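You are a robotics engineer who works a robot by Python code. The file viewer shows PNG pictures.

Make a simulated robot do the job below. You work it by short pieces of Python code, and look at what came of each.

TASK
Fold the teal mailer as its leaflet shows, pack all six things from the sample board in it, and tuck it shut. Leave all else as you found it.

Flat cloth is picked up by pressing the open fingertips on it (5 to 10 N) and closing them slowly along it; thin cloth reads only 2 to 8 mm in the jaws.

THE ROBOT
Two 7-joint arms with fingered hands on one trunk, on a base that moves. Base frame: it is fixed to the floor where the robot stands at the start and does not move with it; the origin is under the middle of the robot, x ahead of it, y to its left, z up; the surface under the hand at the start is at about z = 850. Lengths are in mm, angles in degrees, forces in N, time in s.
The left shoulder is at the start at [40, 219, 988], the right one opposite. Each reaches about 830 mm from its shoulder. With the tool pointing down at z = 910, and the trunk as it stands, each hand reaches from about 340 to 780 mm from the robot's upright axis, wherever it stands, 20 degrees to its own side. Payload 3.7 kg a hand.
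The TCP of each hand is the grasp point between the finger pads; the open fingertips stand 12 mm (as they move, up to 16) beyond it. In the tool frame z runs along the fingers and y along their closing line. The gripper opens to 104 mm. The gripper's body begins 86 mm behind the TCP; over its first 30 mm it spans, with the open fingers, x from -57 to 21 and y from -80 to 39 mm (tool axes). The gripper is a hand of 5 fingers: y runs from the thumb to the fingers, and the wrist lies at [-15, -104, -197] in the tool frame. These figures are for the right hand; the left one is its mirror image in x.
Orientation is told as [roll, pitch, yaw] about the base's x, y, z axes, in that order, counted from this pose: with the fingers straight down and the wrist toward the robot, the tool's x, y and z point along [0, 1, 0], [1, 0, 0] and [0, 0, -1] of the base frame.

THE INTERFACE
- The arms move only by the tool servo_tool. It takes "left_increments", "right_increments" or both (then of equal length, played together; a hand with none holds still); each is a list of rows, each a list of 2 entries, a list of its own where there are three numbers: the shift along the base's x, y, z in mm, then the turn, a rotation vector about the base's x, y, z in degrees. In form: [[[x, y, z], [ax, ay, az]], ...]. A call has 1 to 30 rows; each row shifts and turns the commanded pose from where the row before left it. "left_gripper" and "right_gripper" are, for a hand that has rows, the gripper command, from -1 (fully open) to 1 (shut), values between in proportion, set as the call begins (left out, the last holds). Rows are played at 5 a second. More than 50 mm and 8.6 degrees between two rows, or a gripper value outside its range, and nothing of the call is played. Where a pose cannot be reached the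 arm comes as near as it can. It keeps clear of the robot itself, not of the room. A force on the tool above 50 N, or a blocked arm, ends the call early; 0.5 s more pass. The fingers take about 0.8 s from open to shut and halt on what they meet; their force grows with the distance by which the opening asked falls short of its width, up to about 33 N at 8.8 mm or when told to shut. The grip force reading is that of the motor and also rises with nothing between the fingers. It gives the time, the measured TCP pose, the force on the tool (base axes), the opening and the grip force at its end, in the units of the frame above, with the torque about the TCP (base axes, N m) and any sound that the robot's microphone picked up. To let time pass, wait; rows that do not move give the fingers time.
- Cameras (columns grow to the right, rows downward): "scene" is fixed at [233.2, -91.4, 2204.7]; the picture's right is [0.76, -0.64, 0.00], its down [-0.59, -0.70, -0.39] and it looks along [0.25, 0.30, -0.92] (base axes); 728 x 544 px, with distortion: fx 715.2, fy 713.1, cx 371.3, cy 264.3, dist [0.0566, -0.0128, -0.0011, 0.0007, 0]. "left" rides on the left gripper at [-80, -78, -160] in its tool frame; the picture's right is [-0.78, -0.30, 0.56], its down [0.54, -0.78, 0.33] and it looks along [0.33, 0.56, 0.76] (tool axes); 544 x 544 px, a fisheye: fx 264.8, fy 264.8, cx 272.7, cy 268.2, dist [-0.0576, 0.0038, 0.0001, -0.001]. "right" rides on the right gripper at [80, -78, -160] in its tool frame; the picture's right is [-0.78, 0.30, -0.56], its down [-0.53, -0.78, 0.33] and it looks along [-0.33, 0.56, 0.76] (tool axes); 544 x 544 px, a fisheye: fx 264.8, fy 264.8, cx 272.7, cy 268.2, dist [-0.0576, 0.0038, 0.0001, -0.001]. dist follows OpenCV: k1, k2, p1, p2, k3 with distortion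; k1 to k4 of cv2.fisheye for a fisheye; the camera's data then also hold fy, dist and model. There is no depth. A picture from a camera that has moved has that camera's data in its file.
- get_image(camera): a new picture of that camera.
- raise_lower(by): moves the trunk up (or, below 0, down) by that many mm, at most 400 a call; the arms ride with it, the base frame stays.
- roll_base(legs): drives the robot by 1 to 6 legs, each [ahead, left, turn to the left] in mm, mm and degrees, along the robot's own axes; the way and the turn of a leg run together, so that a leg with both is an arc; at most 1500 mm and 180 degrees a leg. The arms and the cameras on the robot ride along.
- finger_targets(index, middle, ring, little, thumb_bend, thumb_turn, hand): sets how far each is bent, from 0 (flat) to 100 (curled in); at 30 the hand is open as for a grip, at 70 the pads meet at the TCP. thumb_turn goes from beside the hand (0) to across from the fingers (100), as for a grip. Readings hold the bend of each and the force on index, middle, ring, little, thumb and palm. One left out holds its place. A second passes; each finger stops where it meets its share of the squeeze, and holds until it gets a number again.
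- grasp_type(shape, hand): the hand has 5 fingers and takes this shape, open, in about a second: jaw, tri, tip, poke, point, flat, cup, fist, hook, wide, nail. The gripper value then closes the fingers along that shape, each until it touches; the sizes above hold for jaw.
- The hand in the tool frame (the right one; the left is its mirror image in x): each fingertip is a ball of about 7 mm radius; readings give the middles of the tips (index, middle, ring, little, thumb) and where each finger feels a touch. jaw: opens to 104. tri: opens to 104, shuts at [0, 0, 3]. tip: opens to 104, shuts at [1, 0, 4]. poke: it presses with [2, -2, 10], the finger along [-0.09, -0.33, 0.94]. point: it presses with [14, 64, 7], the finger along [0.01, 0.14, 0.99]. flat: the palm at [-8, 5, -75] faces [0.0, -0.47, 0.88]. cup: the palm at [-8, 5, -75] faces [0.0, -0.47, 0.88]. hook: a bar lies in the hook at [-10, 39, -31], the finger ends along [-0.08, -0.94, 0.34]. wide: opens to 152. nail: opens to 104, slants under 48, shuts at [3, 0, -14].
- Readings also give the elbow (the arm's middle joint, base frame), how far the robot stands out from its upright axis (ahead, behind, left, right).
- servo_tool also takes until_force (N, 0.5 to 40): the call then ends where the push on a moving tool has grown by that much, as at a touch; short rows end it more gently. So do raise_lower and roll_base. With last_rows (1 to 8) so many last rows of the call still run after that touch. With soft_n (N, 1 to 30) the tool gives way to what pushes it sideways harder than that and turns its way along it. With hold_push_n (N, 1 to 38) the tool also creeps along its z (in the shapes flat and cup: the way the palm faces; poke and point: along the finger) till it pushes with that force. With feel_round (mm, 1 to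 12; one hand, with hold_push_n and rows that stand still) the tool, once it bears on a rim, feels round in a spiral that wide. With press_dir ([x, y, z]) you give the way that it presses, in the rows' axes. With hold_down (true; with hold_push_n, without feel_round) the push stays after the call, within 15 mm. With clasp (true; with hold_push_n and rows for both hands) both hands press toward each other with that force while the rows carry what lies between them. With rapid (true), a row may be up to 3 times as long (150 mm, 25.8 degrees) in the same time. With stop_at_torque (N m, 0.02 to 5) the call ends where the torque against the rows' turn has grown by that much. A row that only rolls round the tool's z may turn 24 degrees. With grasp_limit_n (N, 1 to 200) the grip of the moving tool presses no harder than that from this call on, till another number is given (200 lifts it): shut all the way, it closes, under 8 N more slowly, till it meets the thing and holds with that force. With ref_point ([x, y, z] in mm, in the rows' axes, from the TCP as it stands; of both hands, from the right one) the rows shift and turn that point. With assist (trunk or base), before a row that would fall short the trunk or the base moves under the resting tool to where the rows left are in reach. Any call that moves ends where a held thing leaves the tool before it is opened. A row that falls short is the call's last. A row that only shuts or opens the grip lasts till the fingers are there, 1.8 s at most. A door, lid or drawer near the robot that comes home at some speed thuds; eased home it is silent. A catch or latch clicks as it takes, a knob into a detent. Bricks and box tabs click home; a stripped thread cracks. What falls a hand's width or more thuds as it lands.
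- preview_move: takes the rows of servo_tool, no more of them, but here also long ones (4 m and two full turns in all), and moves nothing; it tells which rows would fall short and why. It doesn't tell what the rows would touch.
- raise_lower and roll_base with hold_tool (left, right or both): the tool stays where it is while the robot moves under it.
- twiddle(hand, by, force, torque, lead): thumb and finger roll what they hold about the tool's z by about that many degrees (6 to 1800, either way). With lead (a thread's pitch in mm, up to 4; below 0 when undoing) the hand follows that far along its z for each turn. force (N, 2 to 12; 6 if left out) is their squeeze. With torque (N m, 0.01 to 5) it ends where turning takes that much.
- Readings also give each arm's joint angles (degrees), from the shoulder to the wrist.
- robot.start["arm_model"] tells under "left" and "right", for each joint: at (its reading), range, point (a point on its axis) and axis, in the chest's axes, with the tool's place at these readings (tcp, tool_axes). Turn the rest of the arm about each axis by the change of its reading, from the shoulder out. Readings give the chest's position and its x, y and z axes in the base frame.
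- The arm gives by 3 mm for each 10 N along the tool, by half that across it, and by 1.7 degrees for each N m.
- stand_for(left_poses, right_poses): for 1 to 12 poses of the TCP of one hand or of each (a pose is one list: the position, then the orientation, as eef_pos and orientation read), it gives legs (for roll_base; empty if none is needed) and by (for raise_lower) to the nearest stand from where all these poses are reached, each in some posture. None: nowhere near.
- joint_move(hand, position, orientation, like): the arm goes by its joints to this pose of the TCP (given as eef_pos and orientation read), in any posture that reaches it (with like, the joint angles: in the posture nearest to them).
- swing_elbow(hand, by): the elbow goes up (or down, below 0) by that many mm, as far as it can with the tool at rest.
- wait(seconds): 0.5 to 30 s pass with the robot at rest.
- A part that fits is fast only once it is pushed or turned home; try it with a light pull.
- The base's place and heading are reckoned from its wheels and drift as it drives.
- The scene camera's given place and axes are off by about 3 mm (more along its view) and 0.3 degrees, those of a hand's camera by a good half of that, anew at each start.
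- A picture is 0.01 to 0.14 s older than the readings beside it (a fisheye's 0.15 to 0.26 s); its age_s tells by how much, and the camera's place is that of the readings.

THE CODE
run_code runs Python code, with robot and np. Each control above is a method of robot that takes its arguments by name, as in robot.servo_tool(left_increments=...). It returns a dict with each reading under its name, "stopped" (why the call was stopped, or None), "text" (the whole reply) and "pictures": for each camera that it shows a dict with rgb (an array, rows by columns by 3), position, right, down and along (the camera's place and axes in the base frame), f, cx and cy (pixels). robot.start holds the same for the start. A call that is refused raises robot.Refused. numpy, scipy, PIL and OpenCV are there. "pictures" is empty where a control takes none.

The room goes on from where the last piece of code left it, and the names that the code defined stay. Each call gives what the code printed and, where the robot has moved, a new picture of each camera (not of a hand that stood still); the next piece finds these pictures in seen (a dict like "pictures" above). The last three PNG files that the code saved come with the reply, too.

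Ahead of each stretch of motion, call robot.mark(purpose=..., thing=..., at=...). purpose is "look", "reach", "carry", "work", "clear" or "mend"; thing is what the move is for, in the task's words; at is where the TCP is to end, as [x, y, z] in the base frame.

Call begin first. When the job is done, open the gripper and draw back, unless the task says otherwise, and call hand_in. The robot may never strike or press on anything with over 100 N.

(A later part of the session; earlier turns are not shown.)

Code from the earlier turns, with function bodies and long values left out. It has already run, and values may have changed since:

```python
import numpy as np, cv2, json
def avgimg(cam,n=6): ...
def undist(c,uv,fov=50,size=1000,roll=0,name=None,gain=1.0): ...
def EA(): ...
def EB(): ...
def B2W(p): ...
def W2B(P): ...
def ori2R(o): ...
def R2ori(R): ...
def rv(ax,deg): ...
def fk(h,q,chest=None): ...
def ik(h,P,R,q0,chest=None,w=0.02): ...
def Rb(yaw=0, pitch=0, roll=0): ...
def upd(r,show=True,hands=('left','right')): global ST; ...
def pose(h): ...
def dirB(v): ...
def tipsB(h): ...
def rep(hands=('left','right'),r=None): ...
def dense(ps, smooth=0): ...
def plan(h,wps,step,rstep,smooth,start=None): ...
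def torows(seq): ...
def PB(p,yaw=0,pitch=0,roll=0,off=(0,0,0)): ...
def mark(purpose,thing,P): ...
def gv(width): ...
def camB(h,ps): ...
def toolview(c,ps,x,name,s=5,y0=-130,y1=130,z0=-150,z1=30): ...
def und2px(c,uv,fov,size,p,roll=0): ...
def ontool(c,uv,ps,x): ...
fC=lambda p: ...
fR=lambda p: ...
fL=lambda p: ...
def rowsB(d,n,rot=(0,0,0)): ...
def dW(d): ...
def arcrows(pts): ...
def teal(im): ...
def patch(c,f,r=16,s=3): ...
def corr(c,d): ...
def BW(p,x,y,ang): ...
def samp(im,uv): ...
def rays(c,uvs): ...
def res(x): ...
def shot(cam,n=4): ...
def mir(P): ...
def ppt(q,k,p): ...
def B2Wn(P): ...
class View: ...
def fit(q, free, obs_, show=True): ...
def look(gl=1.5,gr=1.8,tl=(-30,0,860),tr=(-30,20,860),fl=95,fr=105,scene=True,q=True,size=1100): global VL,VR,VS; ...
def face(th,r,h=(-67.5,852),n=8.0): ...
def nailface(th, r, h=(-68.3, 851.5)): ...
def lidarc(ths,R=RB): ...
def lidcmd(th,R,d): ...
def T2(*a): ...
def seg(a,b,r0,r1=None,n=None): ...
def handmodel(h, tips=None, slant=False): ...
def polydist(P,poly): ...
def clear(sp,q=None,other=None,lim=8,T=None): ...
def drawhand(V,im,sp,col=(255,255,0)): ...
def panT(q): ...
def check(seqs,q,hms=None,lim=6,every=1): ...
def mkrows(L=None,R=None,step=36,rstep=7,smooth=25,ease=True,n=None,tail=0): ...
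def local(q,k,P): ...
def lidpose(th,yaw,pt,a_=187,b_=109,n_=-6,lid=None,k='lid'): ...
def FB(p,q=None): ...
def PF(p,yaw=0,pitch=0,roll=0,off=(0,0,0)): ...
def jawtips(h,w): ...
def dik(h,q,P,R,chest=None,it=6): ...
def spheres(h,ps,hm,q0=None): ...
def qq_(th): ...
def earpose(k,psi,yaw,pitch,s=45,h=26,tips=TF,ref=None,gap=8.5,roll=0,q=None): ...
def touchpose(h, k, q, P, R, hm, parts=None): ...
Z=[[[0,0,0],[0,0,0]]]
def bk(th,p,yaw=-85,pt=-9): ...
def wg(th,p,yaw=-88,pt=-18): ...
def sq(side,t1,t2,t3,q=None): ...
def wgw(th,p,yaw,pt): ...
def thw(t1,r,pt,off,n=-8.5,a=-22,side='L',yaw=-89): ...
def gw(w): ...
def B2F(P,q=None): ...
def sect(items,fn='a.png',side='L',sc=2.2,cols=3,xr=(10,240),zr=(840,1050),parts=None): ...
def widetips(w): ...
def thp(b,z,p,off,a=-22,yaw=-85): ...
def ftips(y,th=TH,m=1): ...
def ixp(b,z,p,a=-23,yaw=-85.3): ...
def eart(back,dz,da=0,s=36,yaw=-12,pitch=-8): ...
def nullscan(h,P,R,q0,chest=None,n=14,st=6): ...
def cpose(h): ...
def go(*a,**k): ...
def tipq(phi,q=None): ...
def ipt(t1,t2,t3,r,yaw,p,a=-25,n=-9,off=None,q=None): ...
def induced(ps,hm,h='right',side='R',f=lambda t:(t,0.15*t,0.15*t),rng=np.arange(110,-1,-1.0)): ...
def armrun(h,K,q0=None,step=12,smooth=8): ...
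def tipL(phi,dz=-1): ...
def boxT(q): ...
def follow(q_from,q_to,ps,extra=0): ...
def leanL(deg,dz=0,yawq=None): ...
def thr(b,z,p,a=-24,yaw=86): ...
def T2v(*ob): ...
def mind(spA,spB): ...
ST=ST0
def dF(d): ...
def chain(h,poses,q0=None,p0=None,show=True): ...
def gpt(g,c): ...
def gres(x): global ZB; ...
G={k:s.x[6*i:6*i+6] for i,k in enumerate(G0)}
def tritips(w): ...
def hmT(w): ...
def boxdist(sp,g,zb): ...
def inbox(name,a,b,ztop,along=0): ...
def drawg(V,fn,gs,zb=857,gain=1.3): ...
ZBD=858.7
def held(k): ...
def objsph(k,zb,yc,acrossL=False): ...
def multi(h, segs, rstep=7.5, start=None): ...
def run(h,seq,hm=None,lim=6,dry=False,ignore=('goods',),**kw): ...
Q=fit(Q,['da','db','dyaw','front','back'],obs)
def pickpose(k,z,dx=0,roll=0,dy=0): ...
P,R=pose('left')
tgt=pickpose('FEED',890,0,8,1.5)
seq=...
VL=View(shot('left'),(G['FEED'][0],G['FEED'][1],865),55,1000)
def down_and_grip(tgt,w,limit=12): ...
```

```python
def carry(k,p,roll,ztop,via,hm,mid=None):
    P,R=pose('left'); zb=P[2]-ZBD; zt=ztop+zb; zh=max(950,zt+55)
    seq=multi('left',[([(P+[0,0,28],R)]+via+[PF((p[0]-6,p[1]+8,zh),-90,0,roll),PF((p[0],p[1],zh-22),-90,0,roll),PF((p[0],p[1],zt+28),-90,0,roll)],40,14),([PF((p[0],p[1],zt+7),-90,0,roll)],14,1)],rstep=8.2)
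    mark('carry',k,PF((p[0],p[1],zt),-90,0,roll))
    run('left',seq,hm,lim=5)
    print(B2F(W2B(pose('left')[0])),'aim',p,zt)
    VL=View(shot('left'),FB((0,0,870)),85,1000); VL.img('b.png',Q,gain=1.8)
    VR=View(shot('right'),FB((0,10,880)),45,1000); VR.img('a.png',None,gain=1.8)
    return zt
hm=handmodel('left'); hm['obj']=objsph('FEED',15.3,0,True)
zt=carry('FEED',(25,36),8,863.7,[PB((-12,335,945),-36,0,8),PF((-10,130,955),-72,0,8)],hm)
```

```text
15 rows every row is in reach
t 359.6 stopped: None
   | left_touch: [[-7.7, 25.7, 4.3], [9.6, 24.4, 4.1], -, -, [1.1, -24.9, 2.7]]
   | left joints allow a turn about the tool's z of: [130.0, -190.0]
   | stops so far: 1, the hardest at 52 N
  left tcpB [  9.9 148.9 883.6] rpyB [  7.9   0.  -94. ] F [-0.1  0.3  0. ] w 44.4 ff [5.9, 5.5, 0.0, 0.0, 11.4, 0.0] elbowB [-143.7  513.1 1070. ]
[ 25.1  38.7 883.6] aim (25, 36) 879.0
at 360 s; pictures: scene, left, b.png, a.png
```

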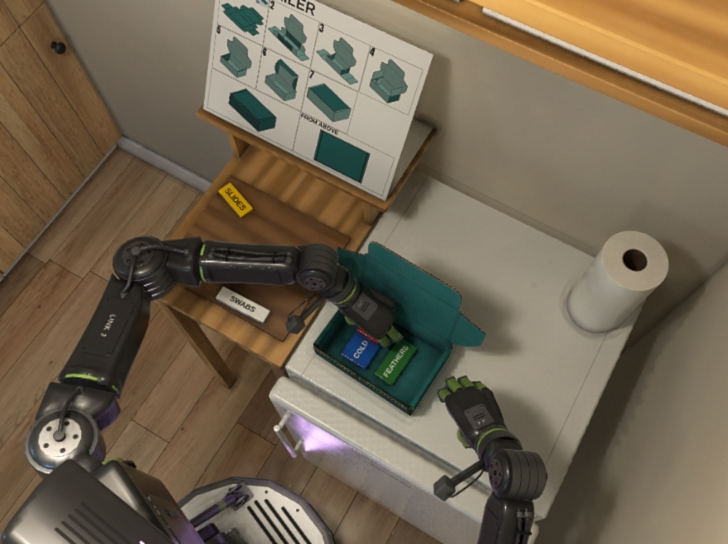

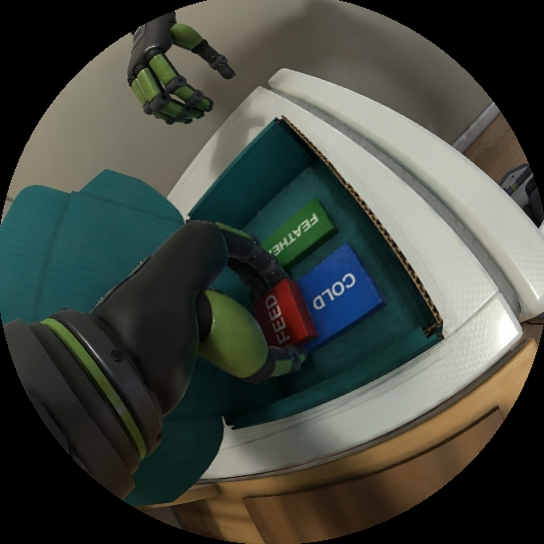

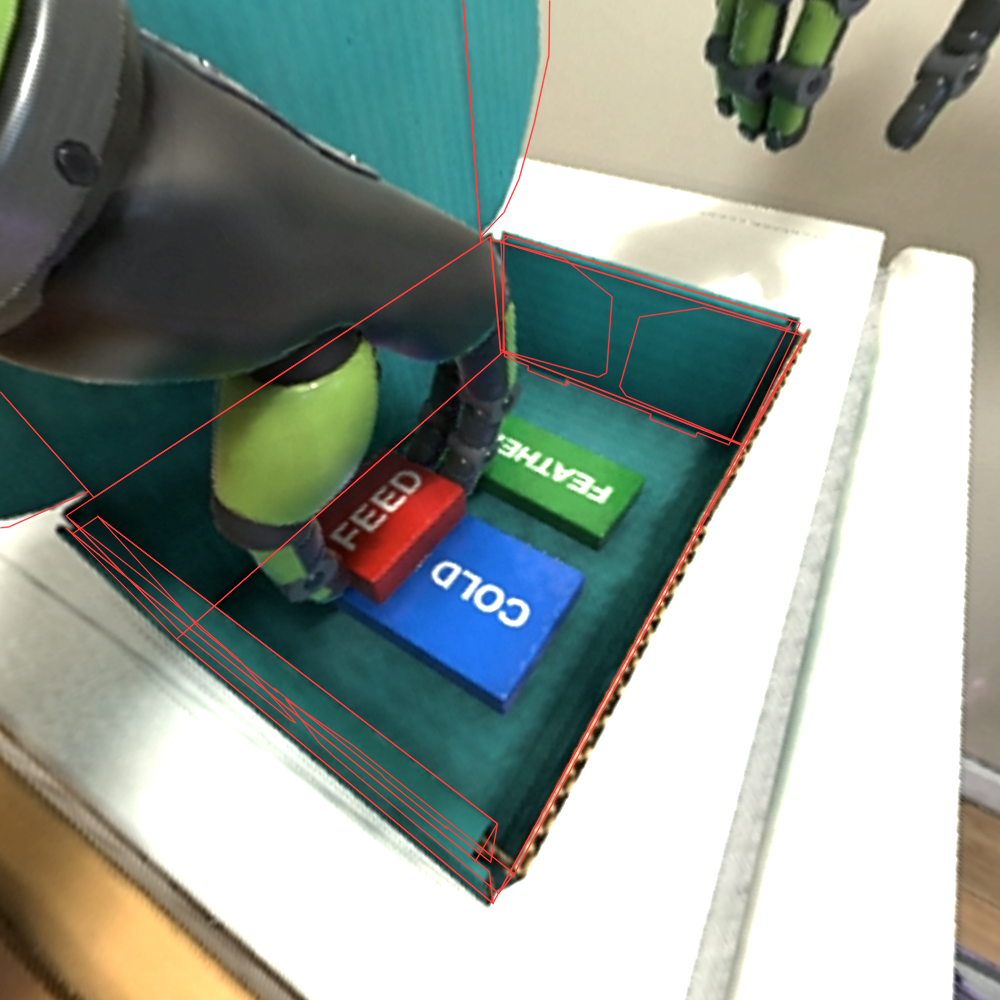

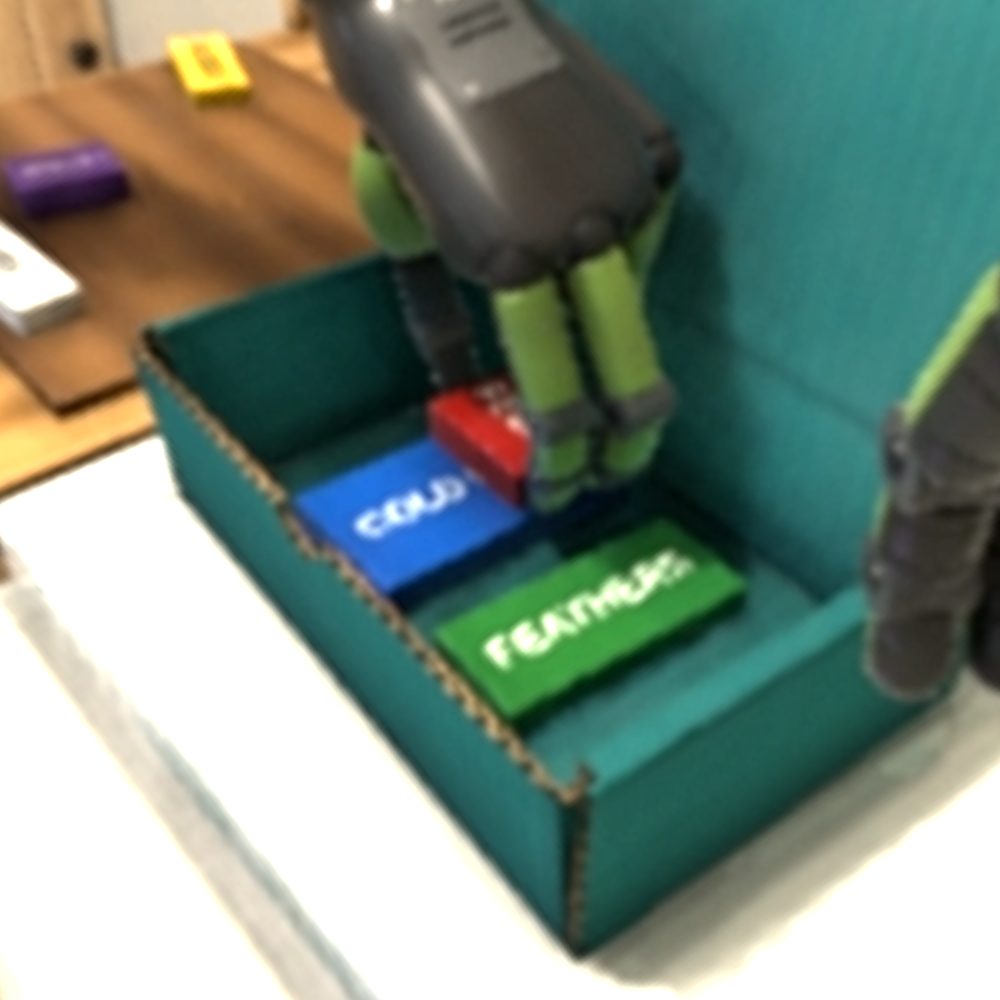

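```python
def setdown(k,zt,w,dxy=(0,0)):
    dz=zt-1.5-pose('left')[0][2]
    upd(robot.servo_tool(left_increments=rowsB((dxy[0],dxy[1],dz*0.4),1)+rowsB((0,0,dz*0.6),2),until_force=2.5),hands=('left',))
    if pose('left')[0][2]>zt+4: print('stopped high'); return False
    mark('clear',k,pose('left'))
    upd(robot.servo_tool(left_increments=rowsB((0,0,0.8),1)+Z,left_gripper=gv(w)),hands=('left',))
    print(B2F(W2B(pose('left')[0])),ST['left_fingertips'])
    return max(ST['left_finger forces'])<0.5
def toitem(k,tgt,w,via,fin):
    P,R=pose('left'); zh=max(P[2]+62,948)
    seq=multi('left',[([(P+np.array(dW((-3,-1,30))),R)],22,1),([(np.r_[(P+np.array(dW((-10,0,0))))[:2],zh],R)]+via+[(tgt[0]+[0,0,18],tgt[1])],40,18),([tgt],18,1)],rstep=8.2)
    mark('reach',k,fin)
    run('left',seq,hmT(w),lim=5)
    VL=View(shot('left'),(G[k][0],G[k][1],865),55,1000); drawg(VL,'a.png',[G[k]]); print('aim',W2B(tgt[0]))
if setdown('FEED',zt,58,(0,-1.5)):
    toitem('LITTER',pickpose('LITTER',885,0,0,1),58,[PF((-22,130,958),-62,0,4),PB((-20,400,945),-16)],pickpose('LITTER',872.5))
```

```text
t 360.8 stopped: stopped in row 3 (left hand): the force on the tool changed by as much as was asked; the commanded pose now lies on the row's line, as far along as the tool got
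   | left_touch: [[-8.2, 25.1, 3.4], [8.6, 24.8, 4.6], -, -, [0.4, -25.6, 2.7]]
   | left joints allow a turn about the tool's z of: [130.0, -190.0]
   | stops so far: 1, the hardest at 52 N
   | stopped in row 3 (left hand): the force on the tool changed by as much as was asked; the commanded pose now lies on the row's line, as far along as the tool got
  left tcpB [  9.3 147.  881.7] rpyB [  7.9   0.  -94. ] F [-0.4 -0.2  1.1] w 44.4 ff [5.9, 5.5, 0.0, 0.0, 11.5, 0.0] elbowB [-144.   507.6 1068.4]
t 362.2 stopped: None
   | left joints allow a turn about the tool's z of: [130.0, -190.0]
   | stops so far: 1, the hardest at 52 N
  left tcpB [  9.4 147.1 882.4] rpyB [  7.9   0.  -94. ] F [-0.2  0.4 -0.5] w 58.7 ff [0.1, 0.0, 0.1, 0.1, 0.1, 0.1] elbowB [-143.1  507.3 1066.1]
[ 24.8  36.8 882.4] [[-7.4, 36.2, 3.9], [9.2, 36.2, 4.0], [25.1, -8.8, -57.2], [36.0, -7.9, -62.5], [0.7, -36.9, 3.1]]
15 rows every row is in reach
t 365.7 stopped: None
   | left joints allow a turn about the tool's z of: [200.0, -130.0]
   | stops so far: 1, the hardest at 52 N
  left tcpB [ -6.2 449.1 885.4] rpyB [  0.   0. -11.] F [0.2 1.1 0.8] w 58.7 ff [0.0, 0.1, 0.1, 0.0, 0.0, 0.1] elbowB [-307.9  695.7 1114.8]
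aim [ -7.8 451.8 885. ]
at 366 s; pictures: scene, left, a.png
```

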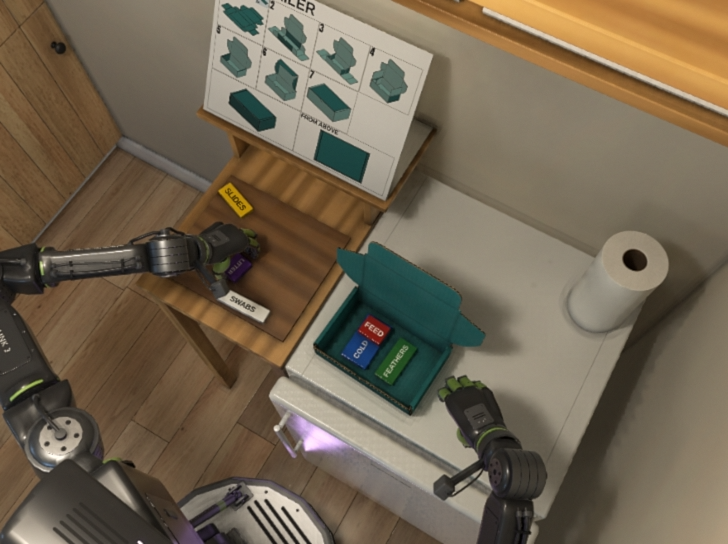

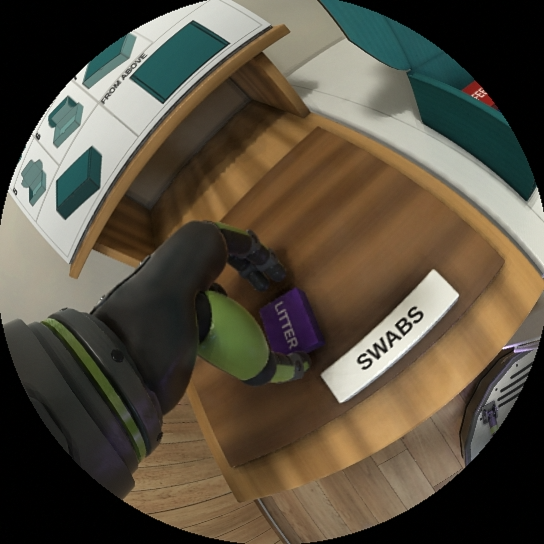

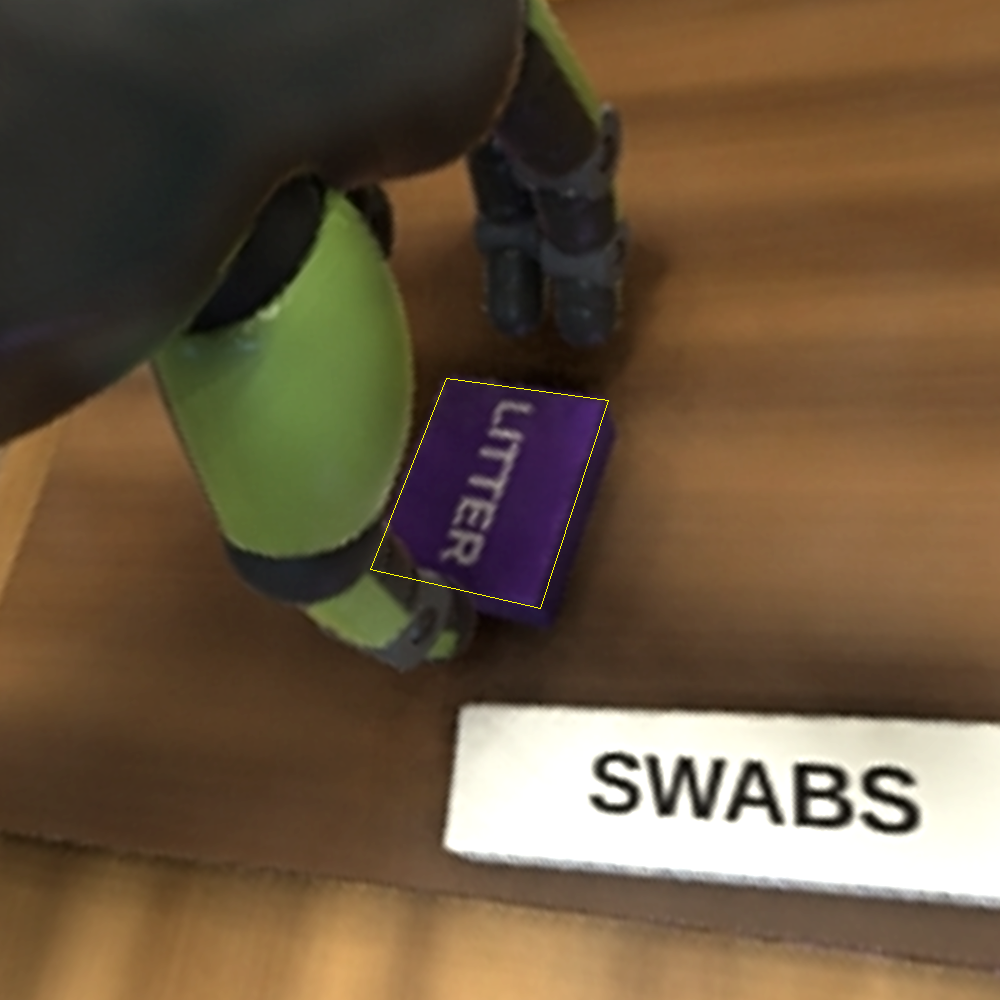

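```python
ok=down_and_grip(pickpose('LITTER',872.5,0,0,0.5),59)
ff=ST['left_finger forces']
if ok and ff[4]>8 and ff[0]>2 and ff[1]>2 and 40<ST['left_grip_width']<50:
    P,R=pose('left'); off=R.T@(B2W([G['LITTER'][0],G['LITTER'][1],P[2]])-P); yc=held('x'); print('offset',off,yc)
    hm=handmodel('left'); hm['obj']=objsph('LITTER',P[2]-ZBD,yc,True)
    zt=carry('LITTER',(-19.5-off[0],36+yc),0,866,[PB((-20,400,945),-20),PF((-25,130,955),-70)],hm)
```

```text
t 366.7 stopped: None
   | left joints allow a turn about the tool's z of: [200.0, -130.0]
   | stops so far: 1, the hardest at 52 N
  left tcpB [ -8.9 453.3 873.5] rpyB [  0.1   0.  -11.1] F [-0.   0.2  0. ] w 58.7 ff [0.1, 0.0, 0.0, 0.0, 0.1, 0.1] elbowB [-314.   696.9 1115.9]
t 368.5 stopped: None
   | left_mean force: [0.02, -0.28, 0.0]
   | left_touch: [[-9.0, 24.7, 4.1], [9.2, 24.5, 4.1], -, -, [0.3, -26.2, 3.6]]
   | right_mean force: [-0.06, -0.05, -0.09]
   | left joints allow a turn about the tool's z of: [200.0, -130.0]
   | stops so far: 1, the hardest at 52 N
  left tcpB [ -9.  453.3 873.7] rpyB [  0.1   0.  -11. ] F [0.6 0.7 0. ] w 45.0 ff [5.9, 5.4, 0.1, 0.1, 11.2, 0.1] elbowB [-314.   696.9 1115.9]
[[-9.2, 29.1, 4.2], [8.7, 28.9, 4.1], [25.1, -7.0, -63.2], [35.6, -8.1, -68.2], [0.0, -31.3, 3.0]]
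offset [-1.3  0.5 -0. ] -0.6500000000000004
17 rows every row is in reach
t 372.3 stopped: None
   | left_touch: [[-8.6, 24.7, 4.8], [8.7, 23.4, 4.4], -, -, [0.6, -26.6, 2.9]]
   | left joints allow a turn about the tool's z of: [140.0, -190.0]
   | stops so far: 1, the hardest at 52 N
  left tcpB [-34.8 149.4 887.6] rpyB [  0.    0.  -93.6] F [-0.2  0.6 -0.5] w 44.8 ff [5.9, 5.3, 0.1, 0.1, 11.2, 0.1] elbowB [-143.8  516.7 1070.4]
[-19.5  36.1 887.6] aim (np.float64(-18.187853957133772), np.float64(35.35)) 881.0
at 372 s; pictures: scene, left, b.png, a.png
```

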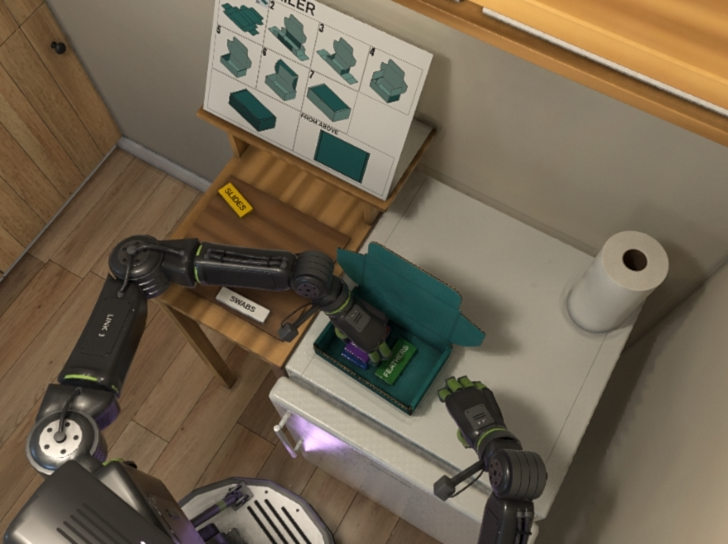

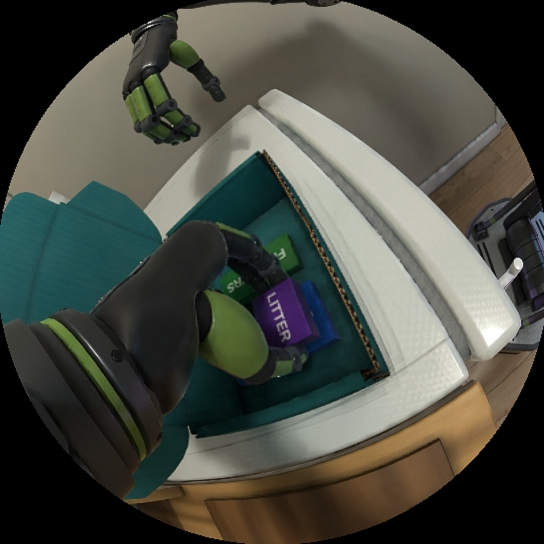

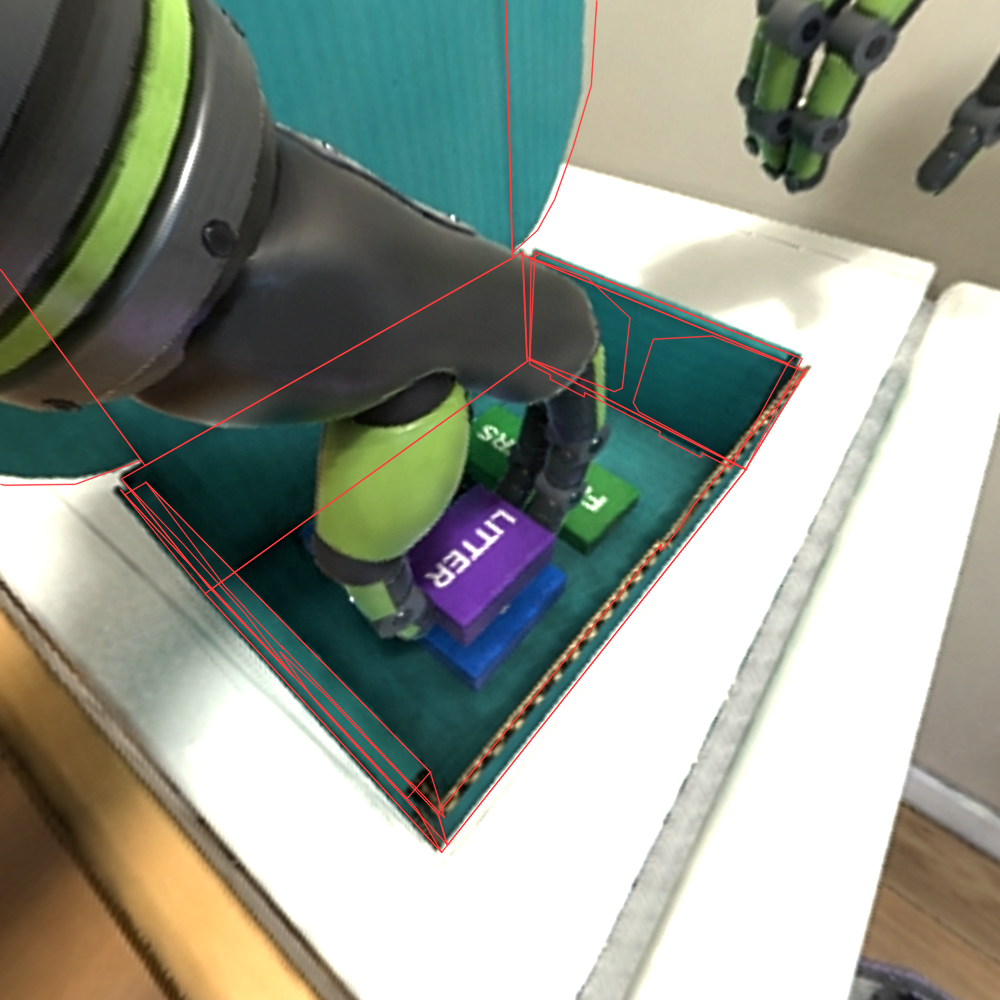

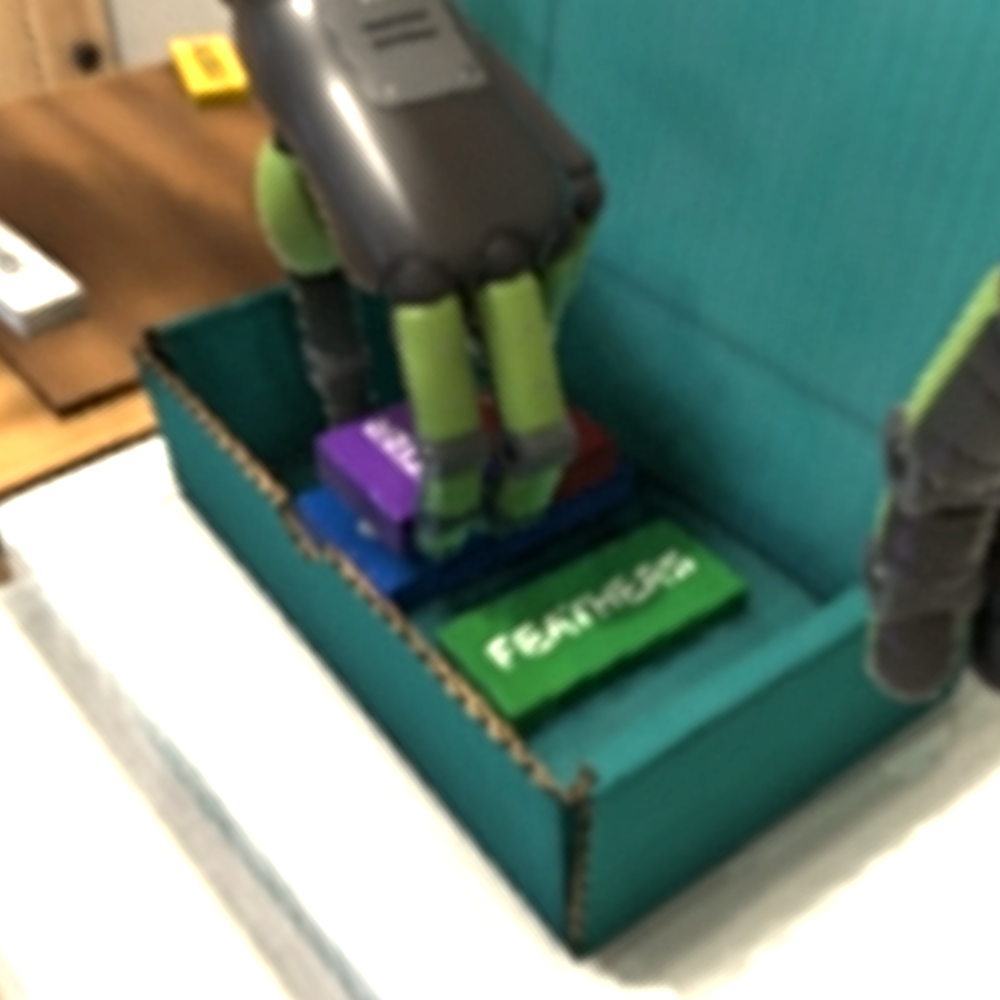

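```python
if setdown('LITTER',zt,58,(1,0)):
    toitem('SWABS',pickpose('SWABS',882),58,[PF((-35,130,958),-60),PB((-65,350,945),-8)],pickpose('SWABS',872))
```

```text
t 373.7 stopped: stopped in row 3 (left hand): the force on the tool changed by as much as was asked; the commanded pose now lies on the row's line, as far along as the tool got
   | left_touch: [[-9.0, 23.9, 4.4], [8.1, 24.1, 4.2], -, -, [0.9, -25.3, 2.0]]
   | left joints allow a turn about the tool's z of: [140.0, -190.0]
   | stops so far: 1, the hardest at 52 N
   | stopped in row 3 (left hand): the force on the tool changed by as much as was asked; the commanded pose now lies on the row's line, as far along as the tool got
  left tcpB [-31.5 148.  881.5] rpyB [  0.1  -0.1 -94. ] F [ 0.8 -0.3  0.8] w 44.7 ff [6.0, 5.6, 0.0, 0.0, 11.4, 0.0] elbowB [-143.9  514.6 1068.1]
t 375.2 stopped: None
   | left joints allow a turn about the tool's z of: [140.0, -190.0]
   | stops so far: 1, the hardest at 52 N
  left tcpB [-32.1 149.3 881.7] rpyB [  0.2   0.  -94. ] F [ 1.3 -0.6 -0.1] w 57.9 ff [0.1, 0.0, 0.1, 0.0, 0.0, 0.0] elbowB [-143.2  515.5 1065.9]
[-16.8  36.2 881.7] [[-9.4, 36.7, 4.2], [9.3, 36.3, 4.3], [24.9, -6.5, -57.1], [35.6, -8.2, -62.9], [-0.4, -36.9, 2.8]]
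16 rows every row is in reach
t 378.9 stopped: None
   | left joints allow a turn about the tool's z of: [240.0, -90.0]
   | stops so far: 1, the hardest at 52 N
  left tcpB [-65.9 395.6 885.1] rpyB [-0.4  0.1  2.1] F [-0.3  0.   0.5] w 57.9 ff [0.1, 0.0, 0.0, 0.0, 0.0, 0.1] elbowB [-279.7  681.4 1100.3]
aim [-68.8 395.7 882. ]
at 379 s; pictures: scene, left, a.png
```

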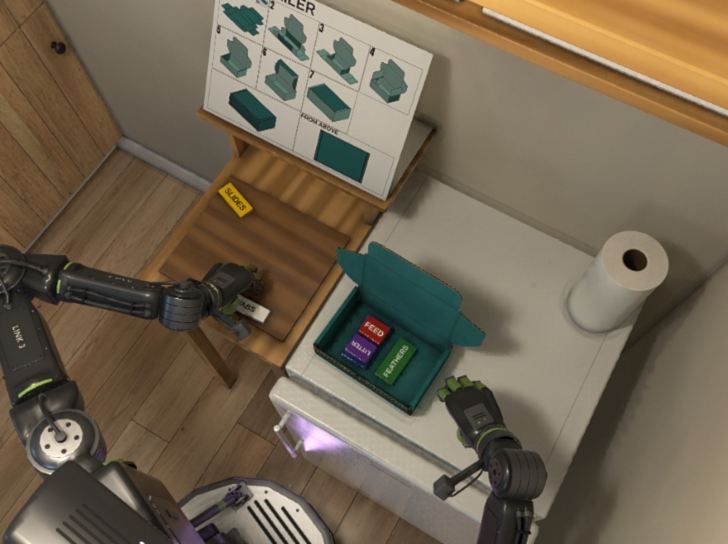

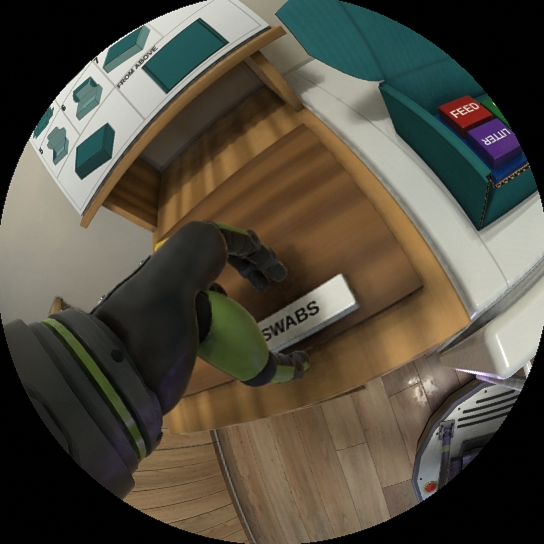

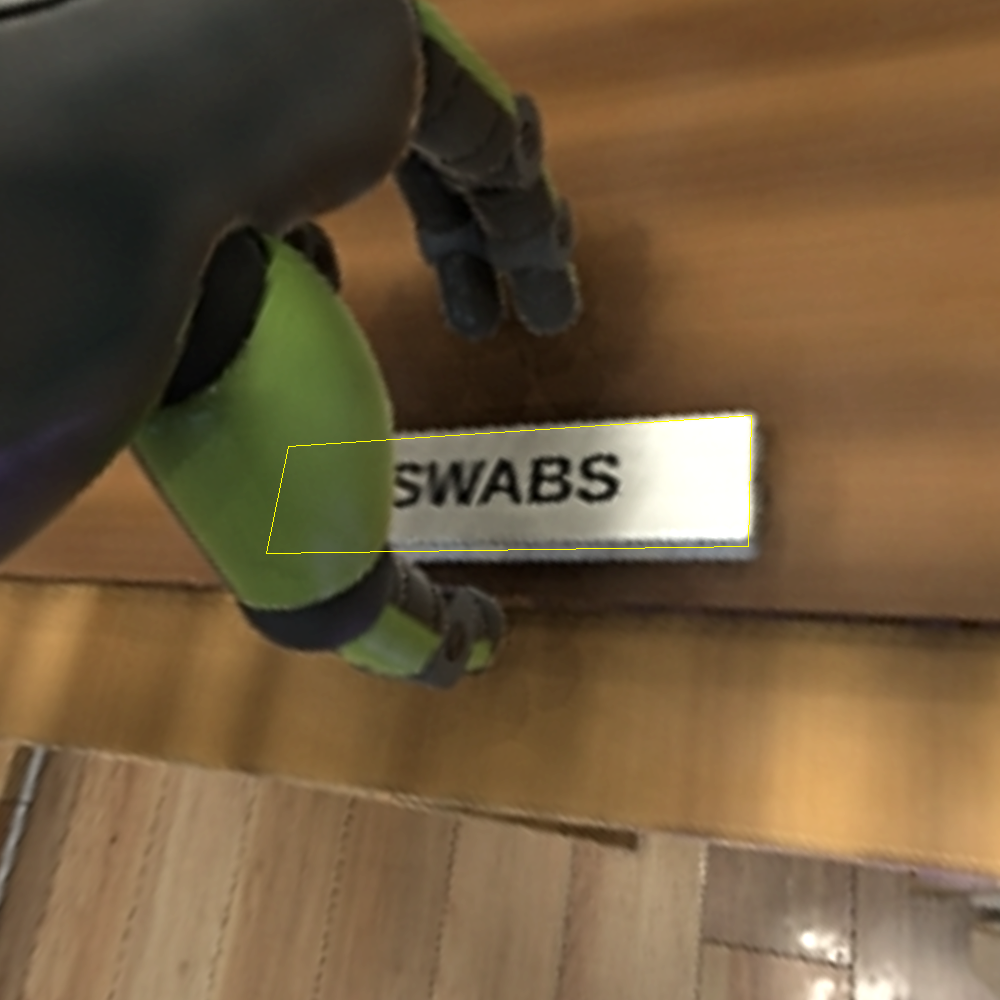

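```python
ok=down_and_grip(pickpose('SWABS',872.0,0,0,0.5),40)
ff=ST['left_finger forces']
if ok and ff[4]>8 and ff[0]>2 and ff[1]>2 and 19<ST['left_grip_width']<30:
    P,R=pose('left'); off=R.T@(B2W([G['SWABS'][0],G['SWABS'][1],P[2]])-P); yc=held('x'); print('offset',off,yc)
    hm=handmodel('left'); hm['obj']=objsph('SWABS',P[2]-ZBD,yc)
    zt=carry('SWABS',(7-off[0],-31+yc),0,864,[PB((-60,350,945),-10),PF((-25,120,955),-62)],hm)
```

```text
t 380.0 stopped: None
   | left joints allow a turn about the tool's z of: [240.0, -90.0]
   | stops so far: 1, the hardest at 52 N
  left tcpB [-71.1 394.3 870.3] rpyB [-0.4  0.1  2. ] F [0.3 0.2 0.1] w 39.5 ff [0.1, 0.1, 0.0, 0.0, 0.0, 0.0] elbowB [-279.7  683.5 1102.8]
t 381.7 stopped: None
   | left_mean force: [-0.02, -0.01, 0.27]
   | left_touch: [[-8.9, 13.5, 3.9], [9.0, 13.9, 4.0], -, -, [0.7, -14.2, 3.1]]
   | right_mean force: [-0.29, -0.04, 0.2]
   | left joints allow a turn about the tool's z of: [240.0, -90.0]
   | stops so far: 1, the hardest at 52 N
  left tcpB [-71.1 394.3 870.3] rpyB [-0.4  0.1  2. ] F [ 0.2  0.2 -0.2] w 22.5 ff [6.6, 5.8, 0.0, 0.0, 12.0, 0.0] elbowB [-279.7  683.5 1102.8]
[[-8.2, 19.1, 3.8], [8.7, 18.9, 4.1], [23.6, -7.2, -62.1], [36.7, -7.2, -66.5], [-0.5, -19.1, 2.5]]
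offset [ 1.4  2.4 -0. ] 0.4499999999999993
18 rows every row is in reach
t 385.7 stopped: None
   | left_touch: [[-8.2, 13.9, 3.7], [9.3, 13.1, 3.3], -, -, [-1.2, -14.0, 2.8]]
   | left joints allow a turn about the tool's z of: [70.0, -160.0]
   | stops so far: 1, the hardest at 52 N
  left tcpB [-14.3  83.7 881.7] rpyB [  0.1  -0.3 -93.5] F [ 0.1 -0.7 -0.6] w 21.4 ff [6.5, 5.0, 0.1, 0.0, 11.4, 0.0] elbowB [-129.6  449.4 1063.4]
[  5.4 -28.1 881.7] aim (np.float64(5.621407442082659), np.float64(-30.55)) 875.5999999999999
at 386 s; pictures: scene, left, b.png, a.png
```

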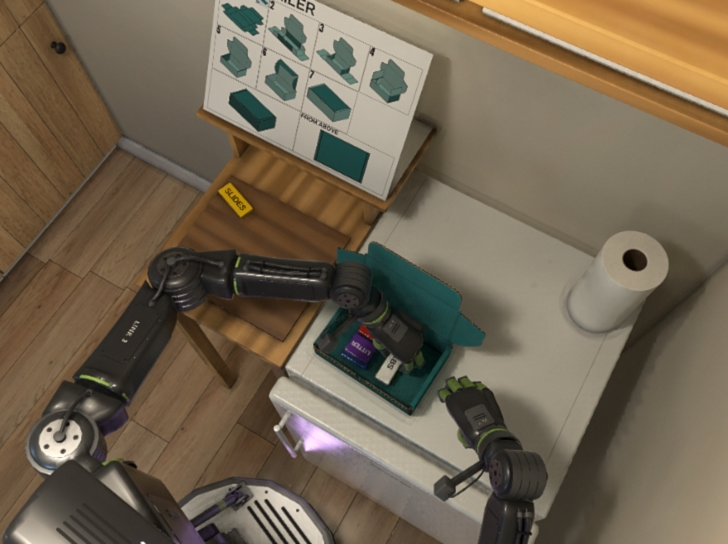

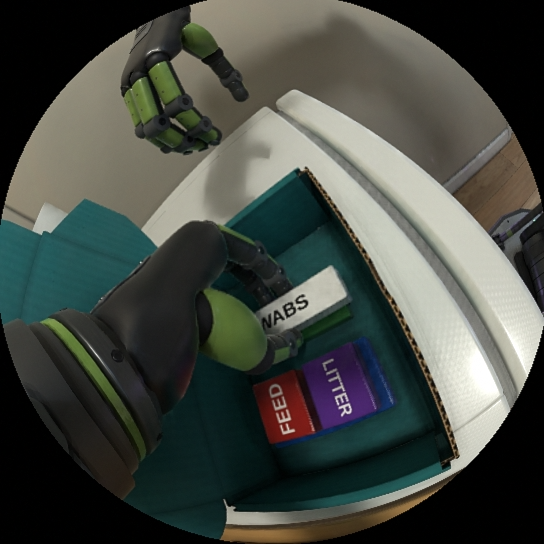

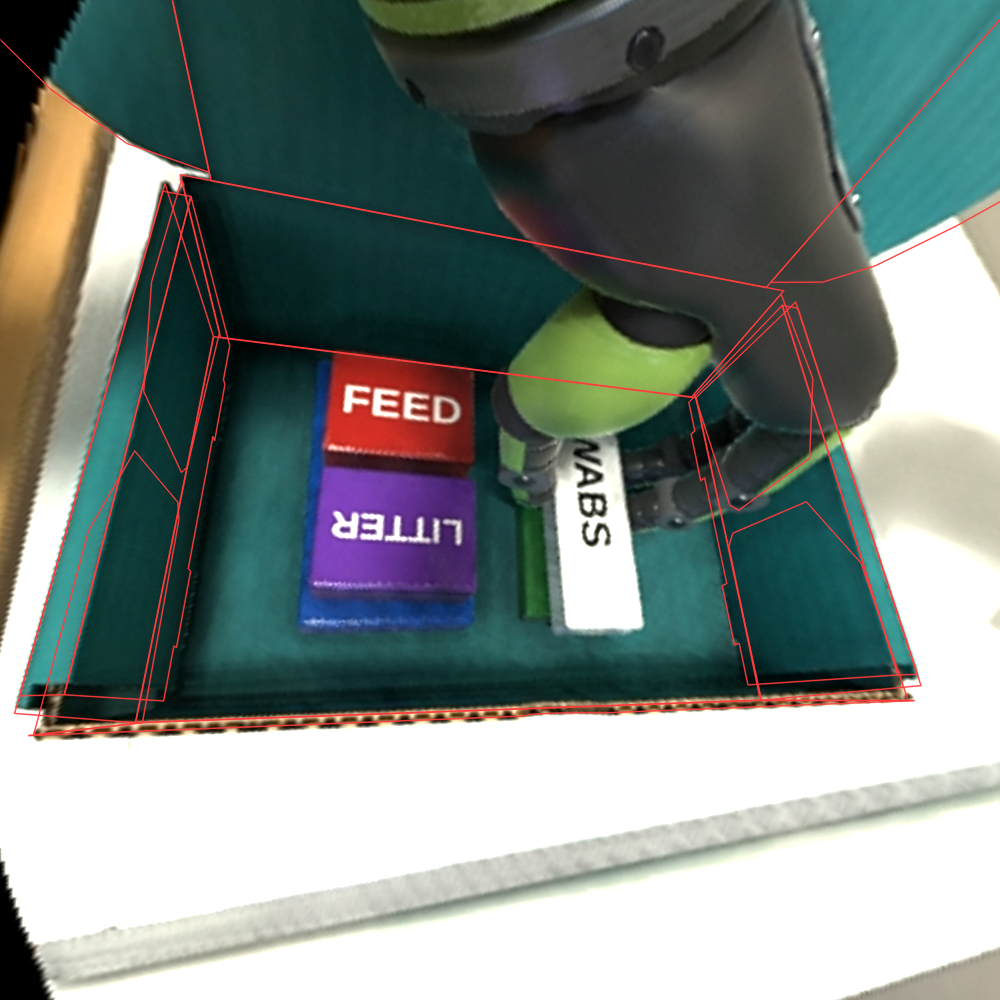

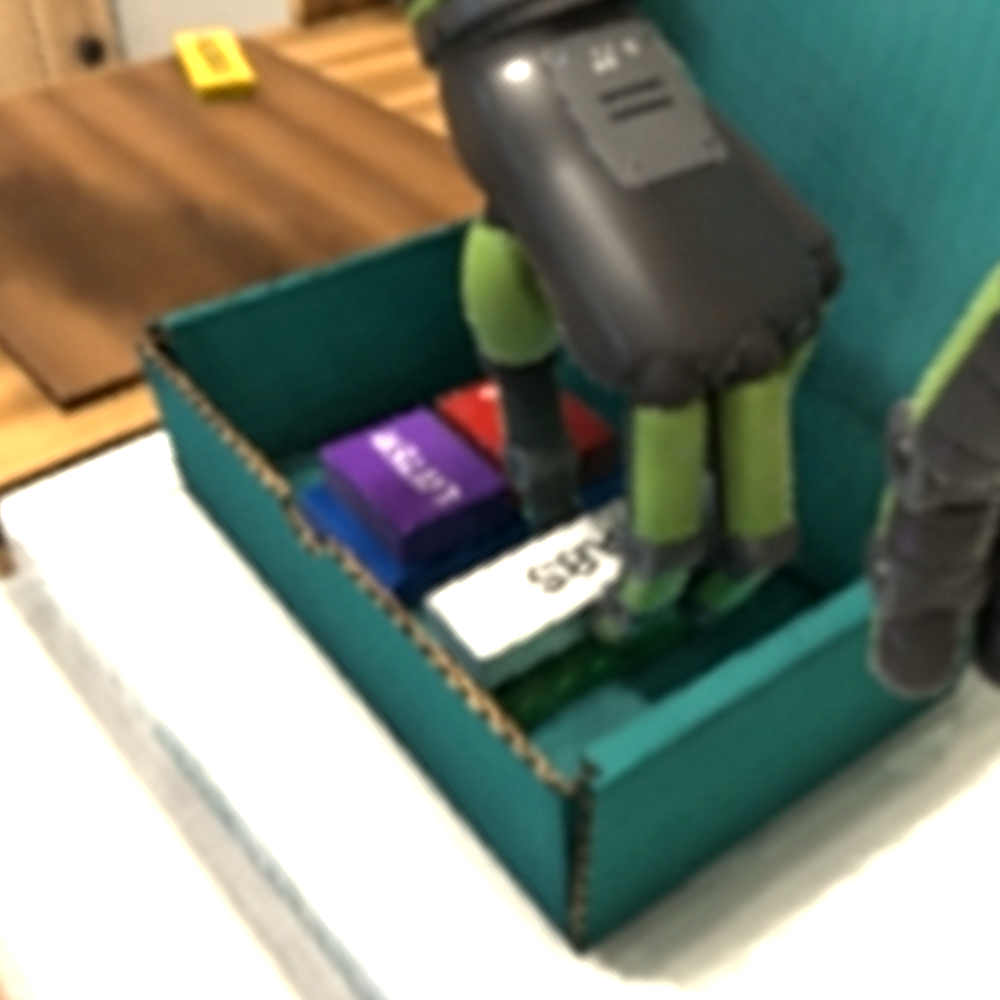

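```python
if setdown('SWABS',zt+0.5,37,(0.5,-0.5)):
    toitem('SLIDES',pickpose('SLIDES',886),37,[PF((-18,130,955),-74),PB((30,380,955),-42),PB((105,515,935),-22)],pickpose('SLIDES',871.5))
```

```text
t 387.1 stopped: stopped in row 3 (left hand): the force on the tool changed by as much as was asked; the commanded pose now lies on the row's line, as far along as the tool got
   | left_touch: [[-9.1, 14.3, 3.3], [8.1, 12.9, 3.5], -, -, [-1.1, -13.9, 3.3]]
   | left joints allow a turn about the tool's z of: [60.0, -150.0]
   | stops so far: 1, the hardest at 52 N
   | stopped in row 3 (left hand): the force on the tool changed by as much as was asked; the commanded pose now lies on the row's line, as far along as the tool got
  left tcpB [-13.9  82.2 878.2] rpyB [ -0.   -0.3 -93.5] F [0.2 0.2 0.2] w 22.6 ff [6.9, 5.2, 0.1, 0.0, 12.1, 0.1] elbowB [-128.3  448.1 1060.6]
t 388.6 stopped: None
   | left joints allow a turn about the tool's z of: [60.0, -150.0]
   | stops so far: 1, the hardest at 52 N
  left tcpB [-13.9  81.7 879.6] rpyB [  0.1  -0.4 -93.5] F [ 0.1 -1.  -0.4] w 37.1 ff [0.0, 0.0, 0.1, 0.0, 0.0, 0.0] elbowB [-125.9  446.3 1063.5]
[  6.  -30.  879.6] [[-9.6, 25.6, 4.1], [7.6, 26.0, 3.8], [24.2, -5.6, -57.7], [35.2, -8.6, -62.7], [0.1, -27.1, 3.5]]
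17 rows every row is in reach
t 392.5 stopped: None
   | left joints allow a turn about the tool's z of: [60.0, -140.0]
   | stops so far: 1, the hardest at 52 N
  left tcpB [118.2 541.2 884.9] rpyB [ -0.3   0.4 -19.9] F [-0.  -0.3  1.2] w 37.1 ff [0.1, 0.0, 0.0, 0.0, 0.0, 0.0] elbowB [-257.4  671.1 1099.7]
aim [118.5 540.9 886. ]
at 392 s; pictures: scene, left, a.png
```

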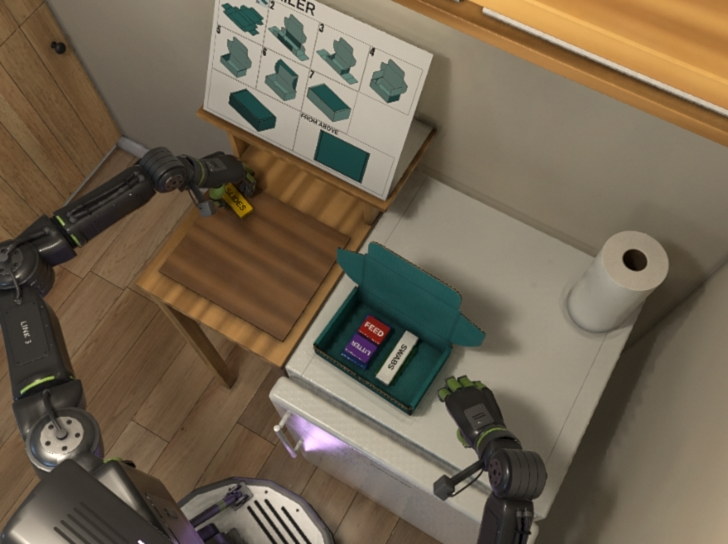

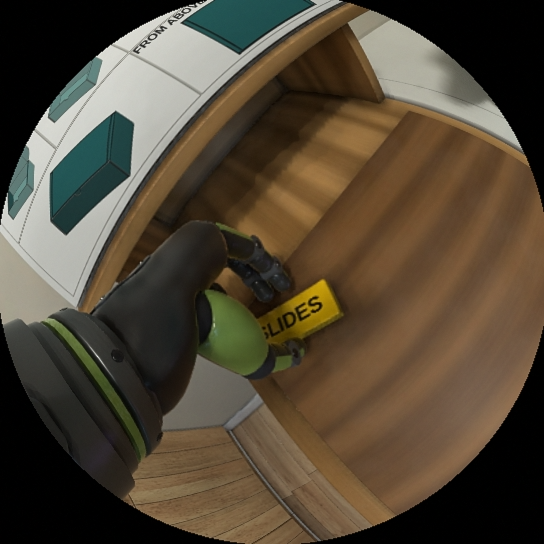

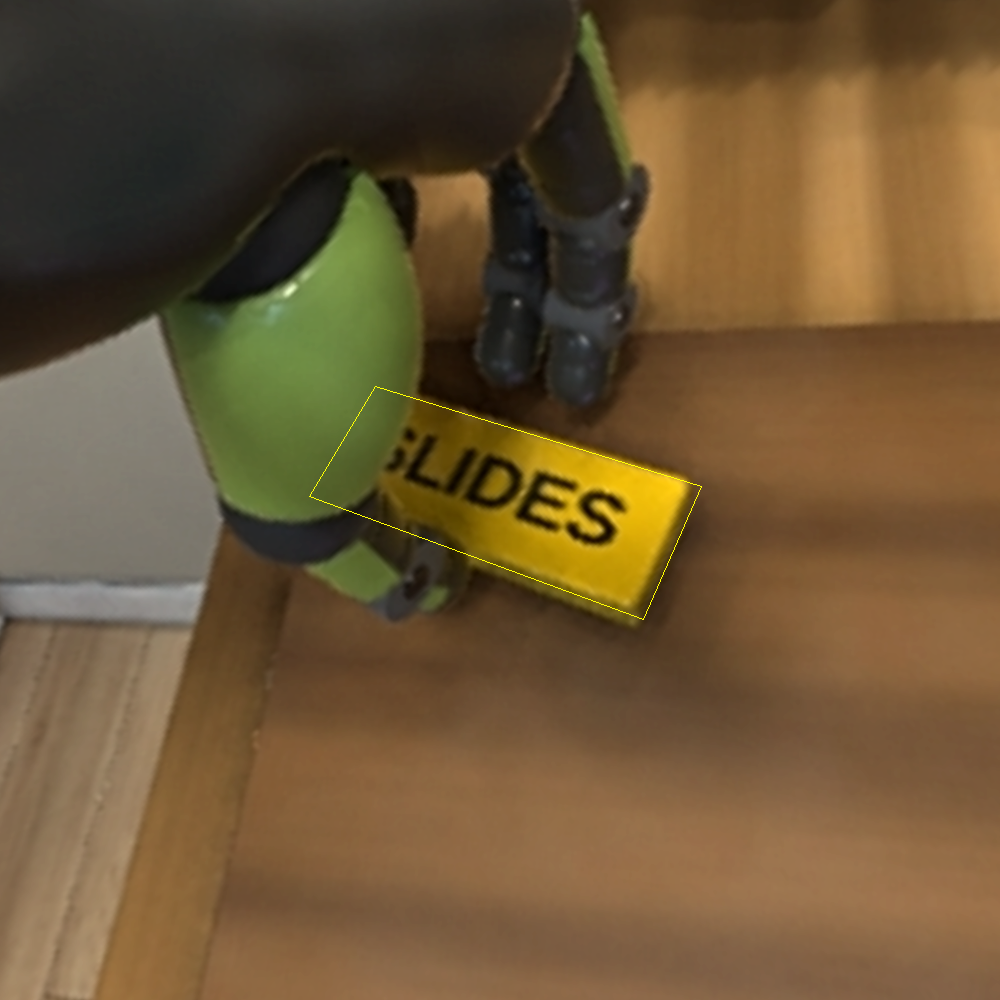

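```python
ok=down_and_grip(pickpose('SLIDES',871.5,1,0,0.5),44)
ff=ST['left_finger forces']
if ok and ff[4]>8 and ff[0]>2 and ff[1]>2 and 22<ST['left_grip_width']<34:
    P,R=pose('left'); off=R.T@(B2W([G['SLIDES'][0],G['SLIDES'][1],P[2]])-P); yc=held('x'); print('offset',off,yc)
    hm=handmodel('left'); hm['obj']=objsph('SLIDES',P[2]-ZBD,yc)
    zt=carry('SLIDES',(4-off[0],34.5+yc),0,882,[PB((90,500,940),-26),PB((25,370,955),-48),PF((-12,130,955),-80)],hm)
```

```text
t 393.5 stopped: None
   | left_touch: [[-13.7, 30.3, 12.1], -, -, -, -]
   | left joints allow a turn about the tool's z of: [60.0, -140.0]
   | stops so far: 1, the hardest at 52 N
  left tcpB [118.2 542.6 871. ] rpyB [ -0.1   0.4 -20. ] F [ 0.5  0.8 -0.2] w 42.0 ff [0.6, 0.1, 0.0, 0.0, 0.1, 0.0] elbowB [-259.6  664.8 1094.1]
t 395.0 stopped: None
   | left_mean force: [0.21, -0.01, 0.97]
   | left_touch: [[-9.4, 17.1, 6.0], [8.1, 15.6, 3.6], -, -, [0.3, -15.8, 3.4]]
   | right_mean force: [-0.17, 0.17, -0.07]
   | left joints allow a turn about the tool's z of: [60.0, -140.0]
   | stops so far: 1, the hardest at 52 N
  left tcpB [118.4 542.5 871. ] rpyB [ -0.1   0.4 -20. ] F [0.5 0.5 1.7] w 27.7 ff [6.6, 5.5, 0.0, 0.0, 10.7, 0.1] elbowB [-259.6  664.8 1094.1]
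[[-8.9, 21.6, 3.7], [8.9, 21.1, 4.4], [24.7, -9.0, -60.3], [34.9, -8.1, -66.3], [0.8, -20.6, 2.5]]
offset [-1.4  0.6 -0. ] 0.875
17 rows every row is in reach
t 398.9 stopped: None
   | left_touch: [[-8.9, 16.1, 3.3], [8.5, 16.3, 3.6], -, -, [-0.7, -16.5, 3.0]]
   | left joints allow a turn about the tool's z of: [90.0, -210.0]
   | stops so far: 1, the hardest at 52 N
  left tcpB [ -8.6 145.5 900.6] rpyB [  0.1  -0.4 -94. ] F [ 0.2 -0.3  0.4] w 27.1 ff [5.4, 5.5, 0.0, 0.1, 10.9, 0.1] elbowB [-140.1  500.5 1072.8]
[  6.8  34.  900.6] aim (np.float64(5.417996761342694), np.float64(35.375)) 894.3
at 399 s; pictures: scene, left, b.png, a.png
```

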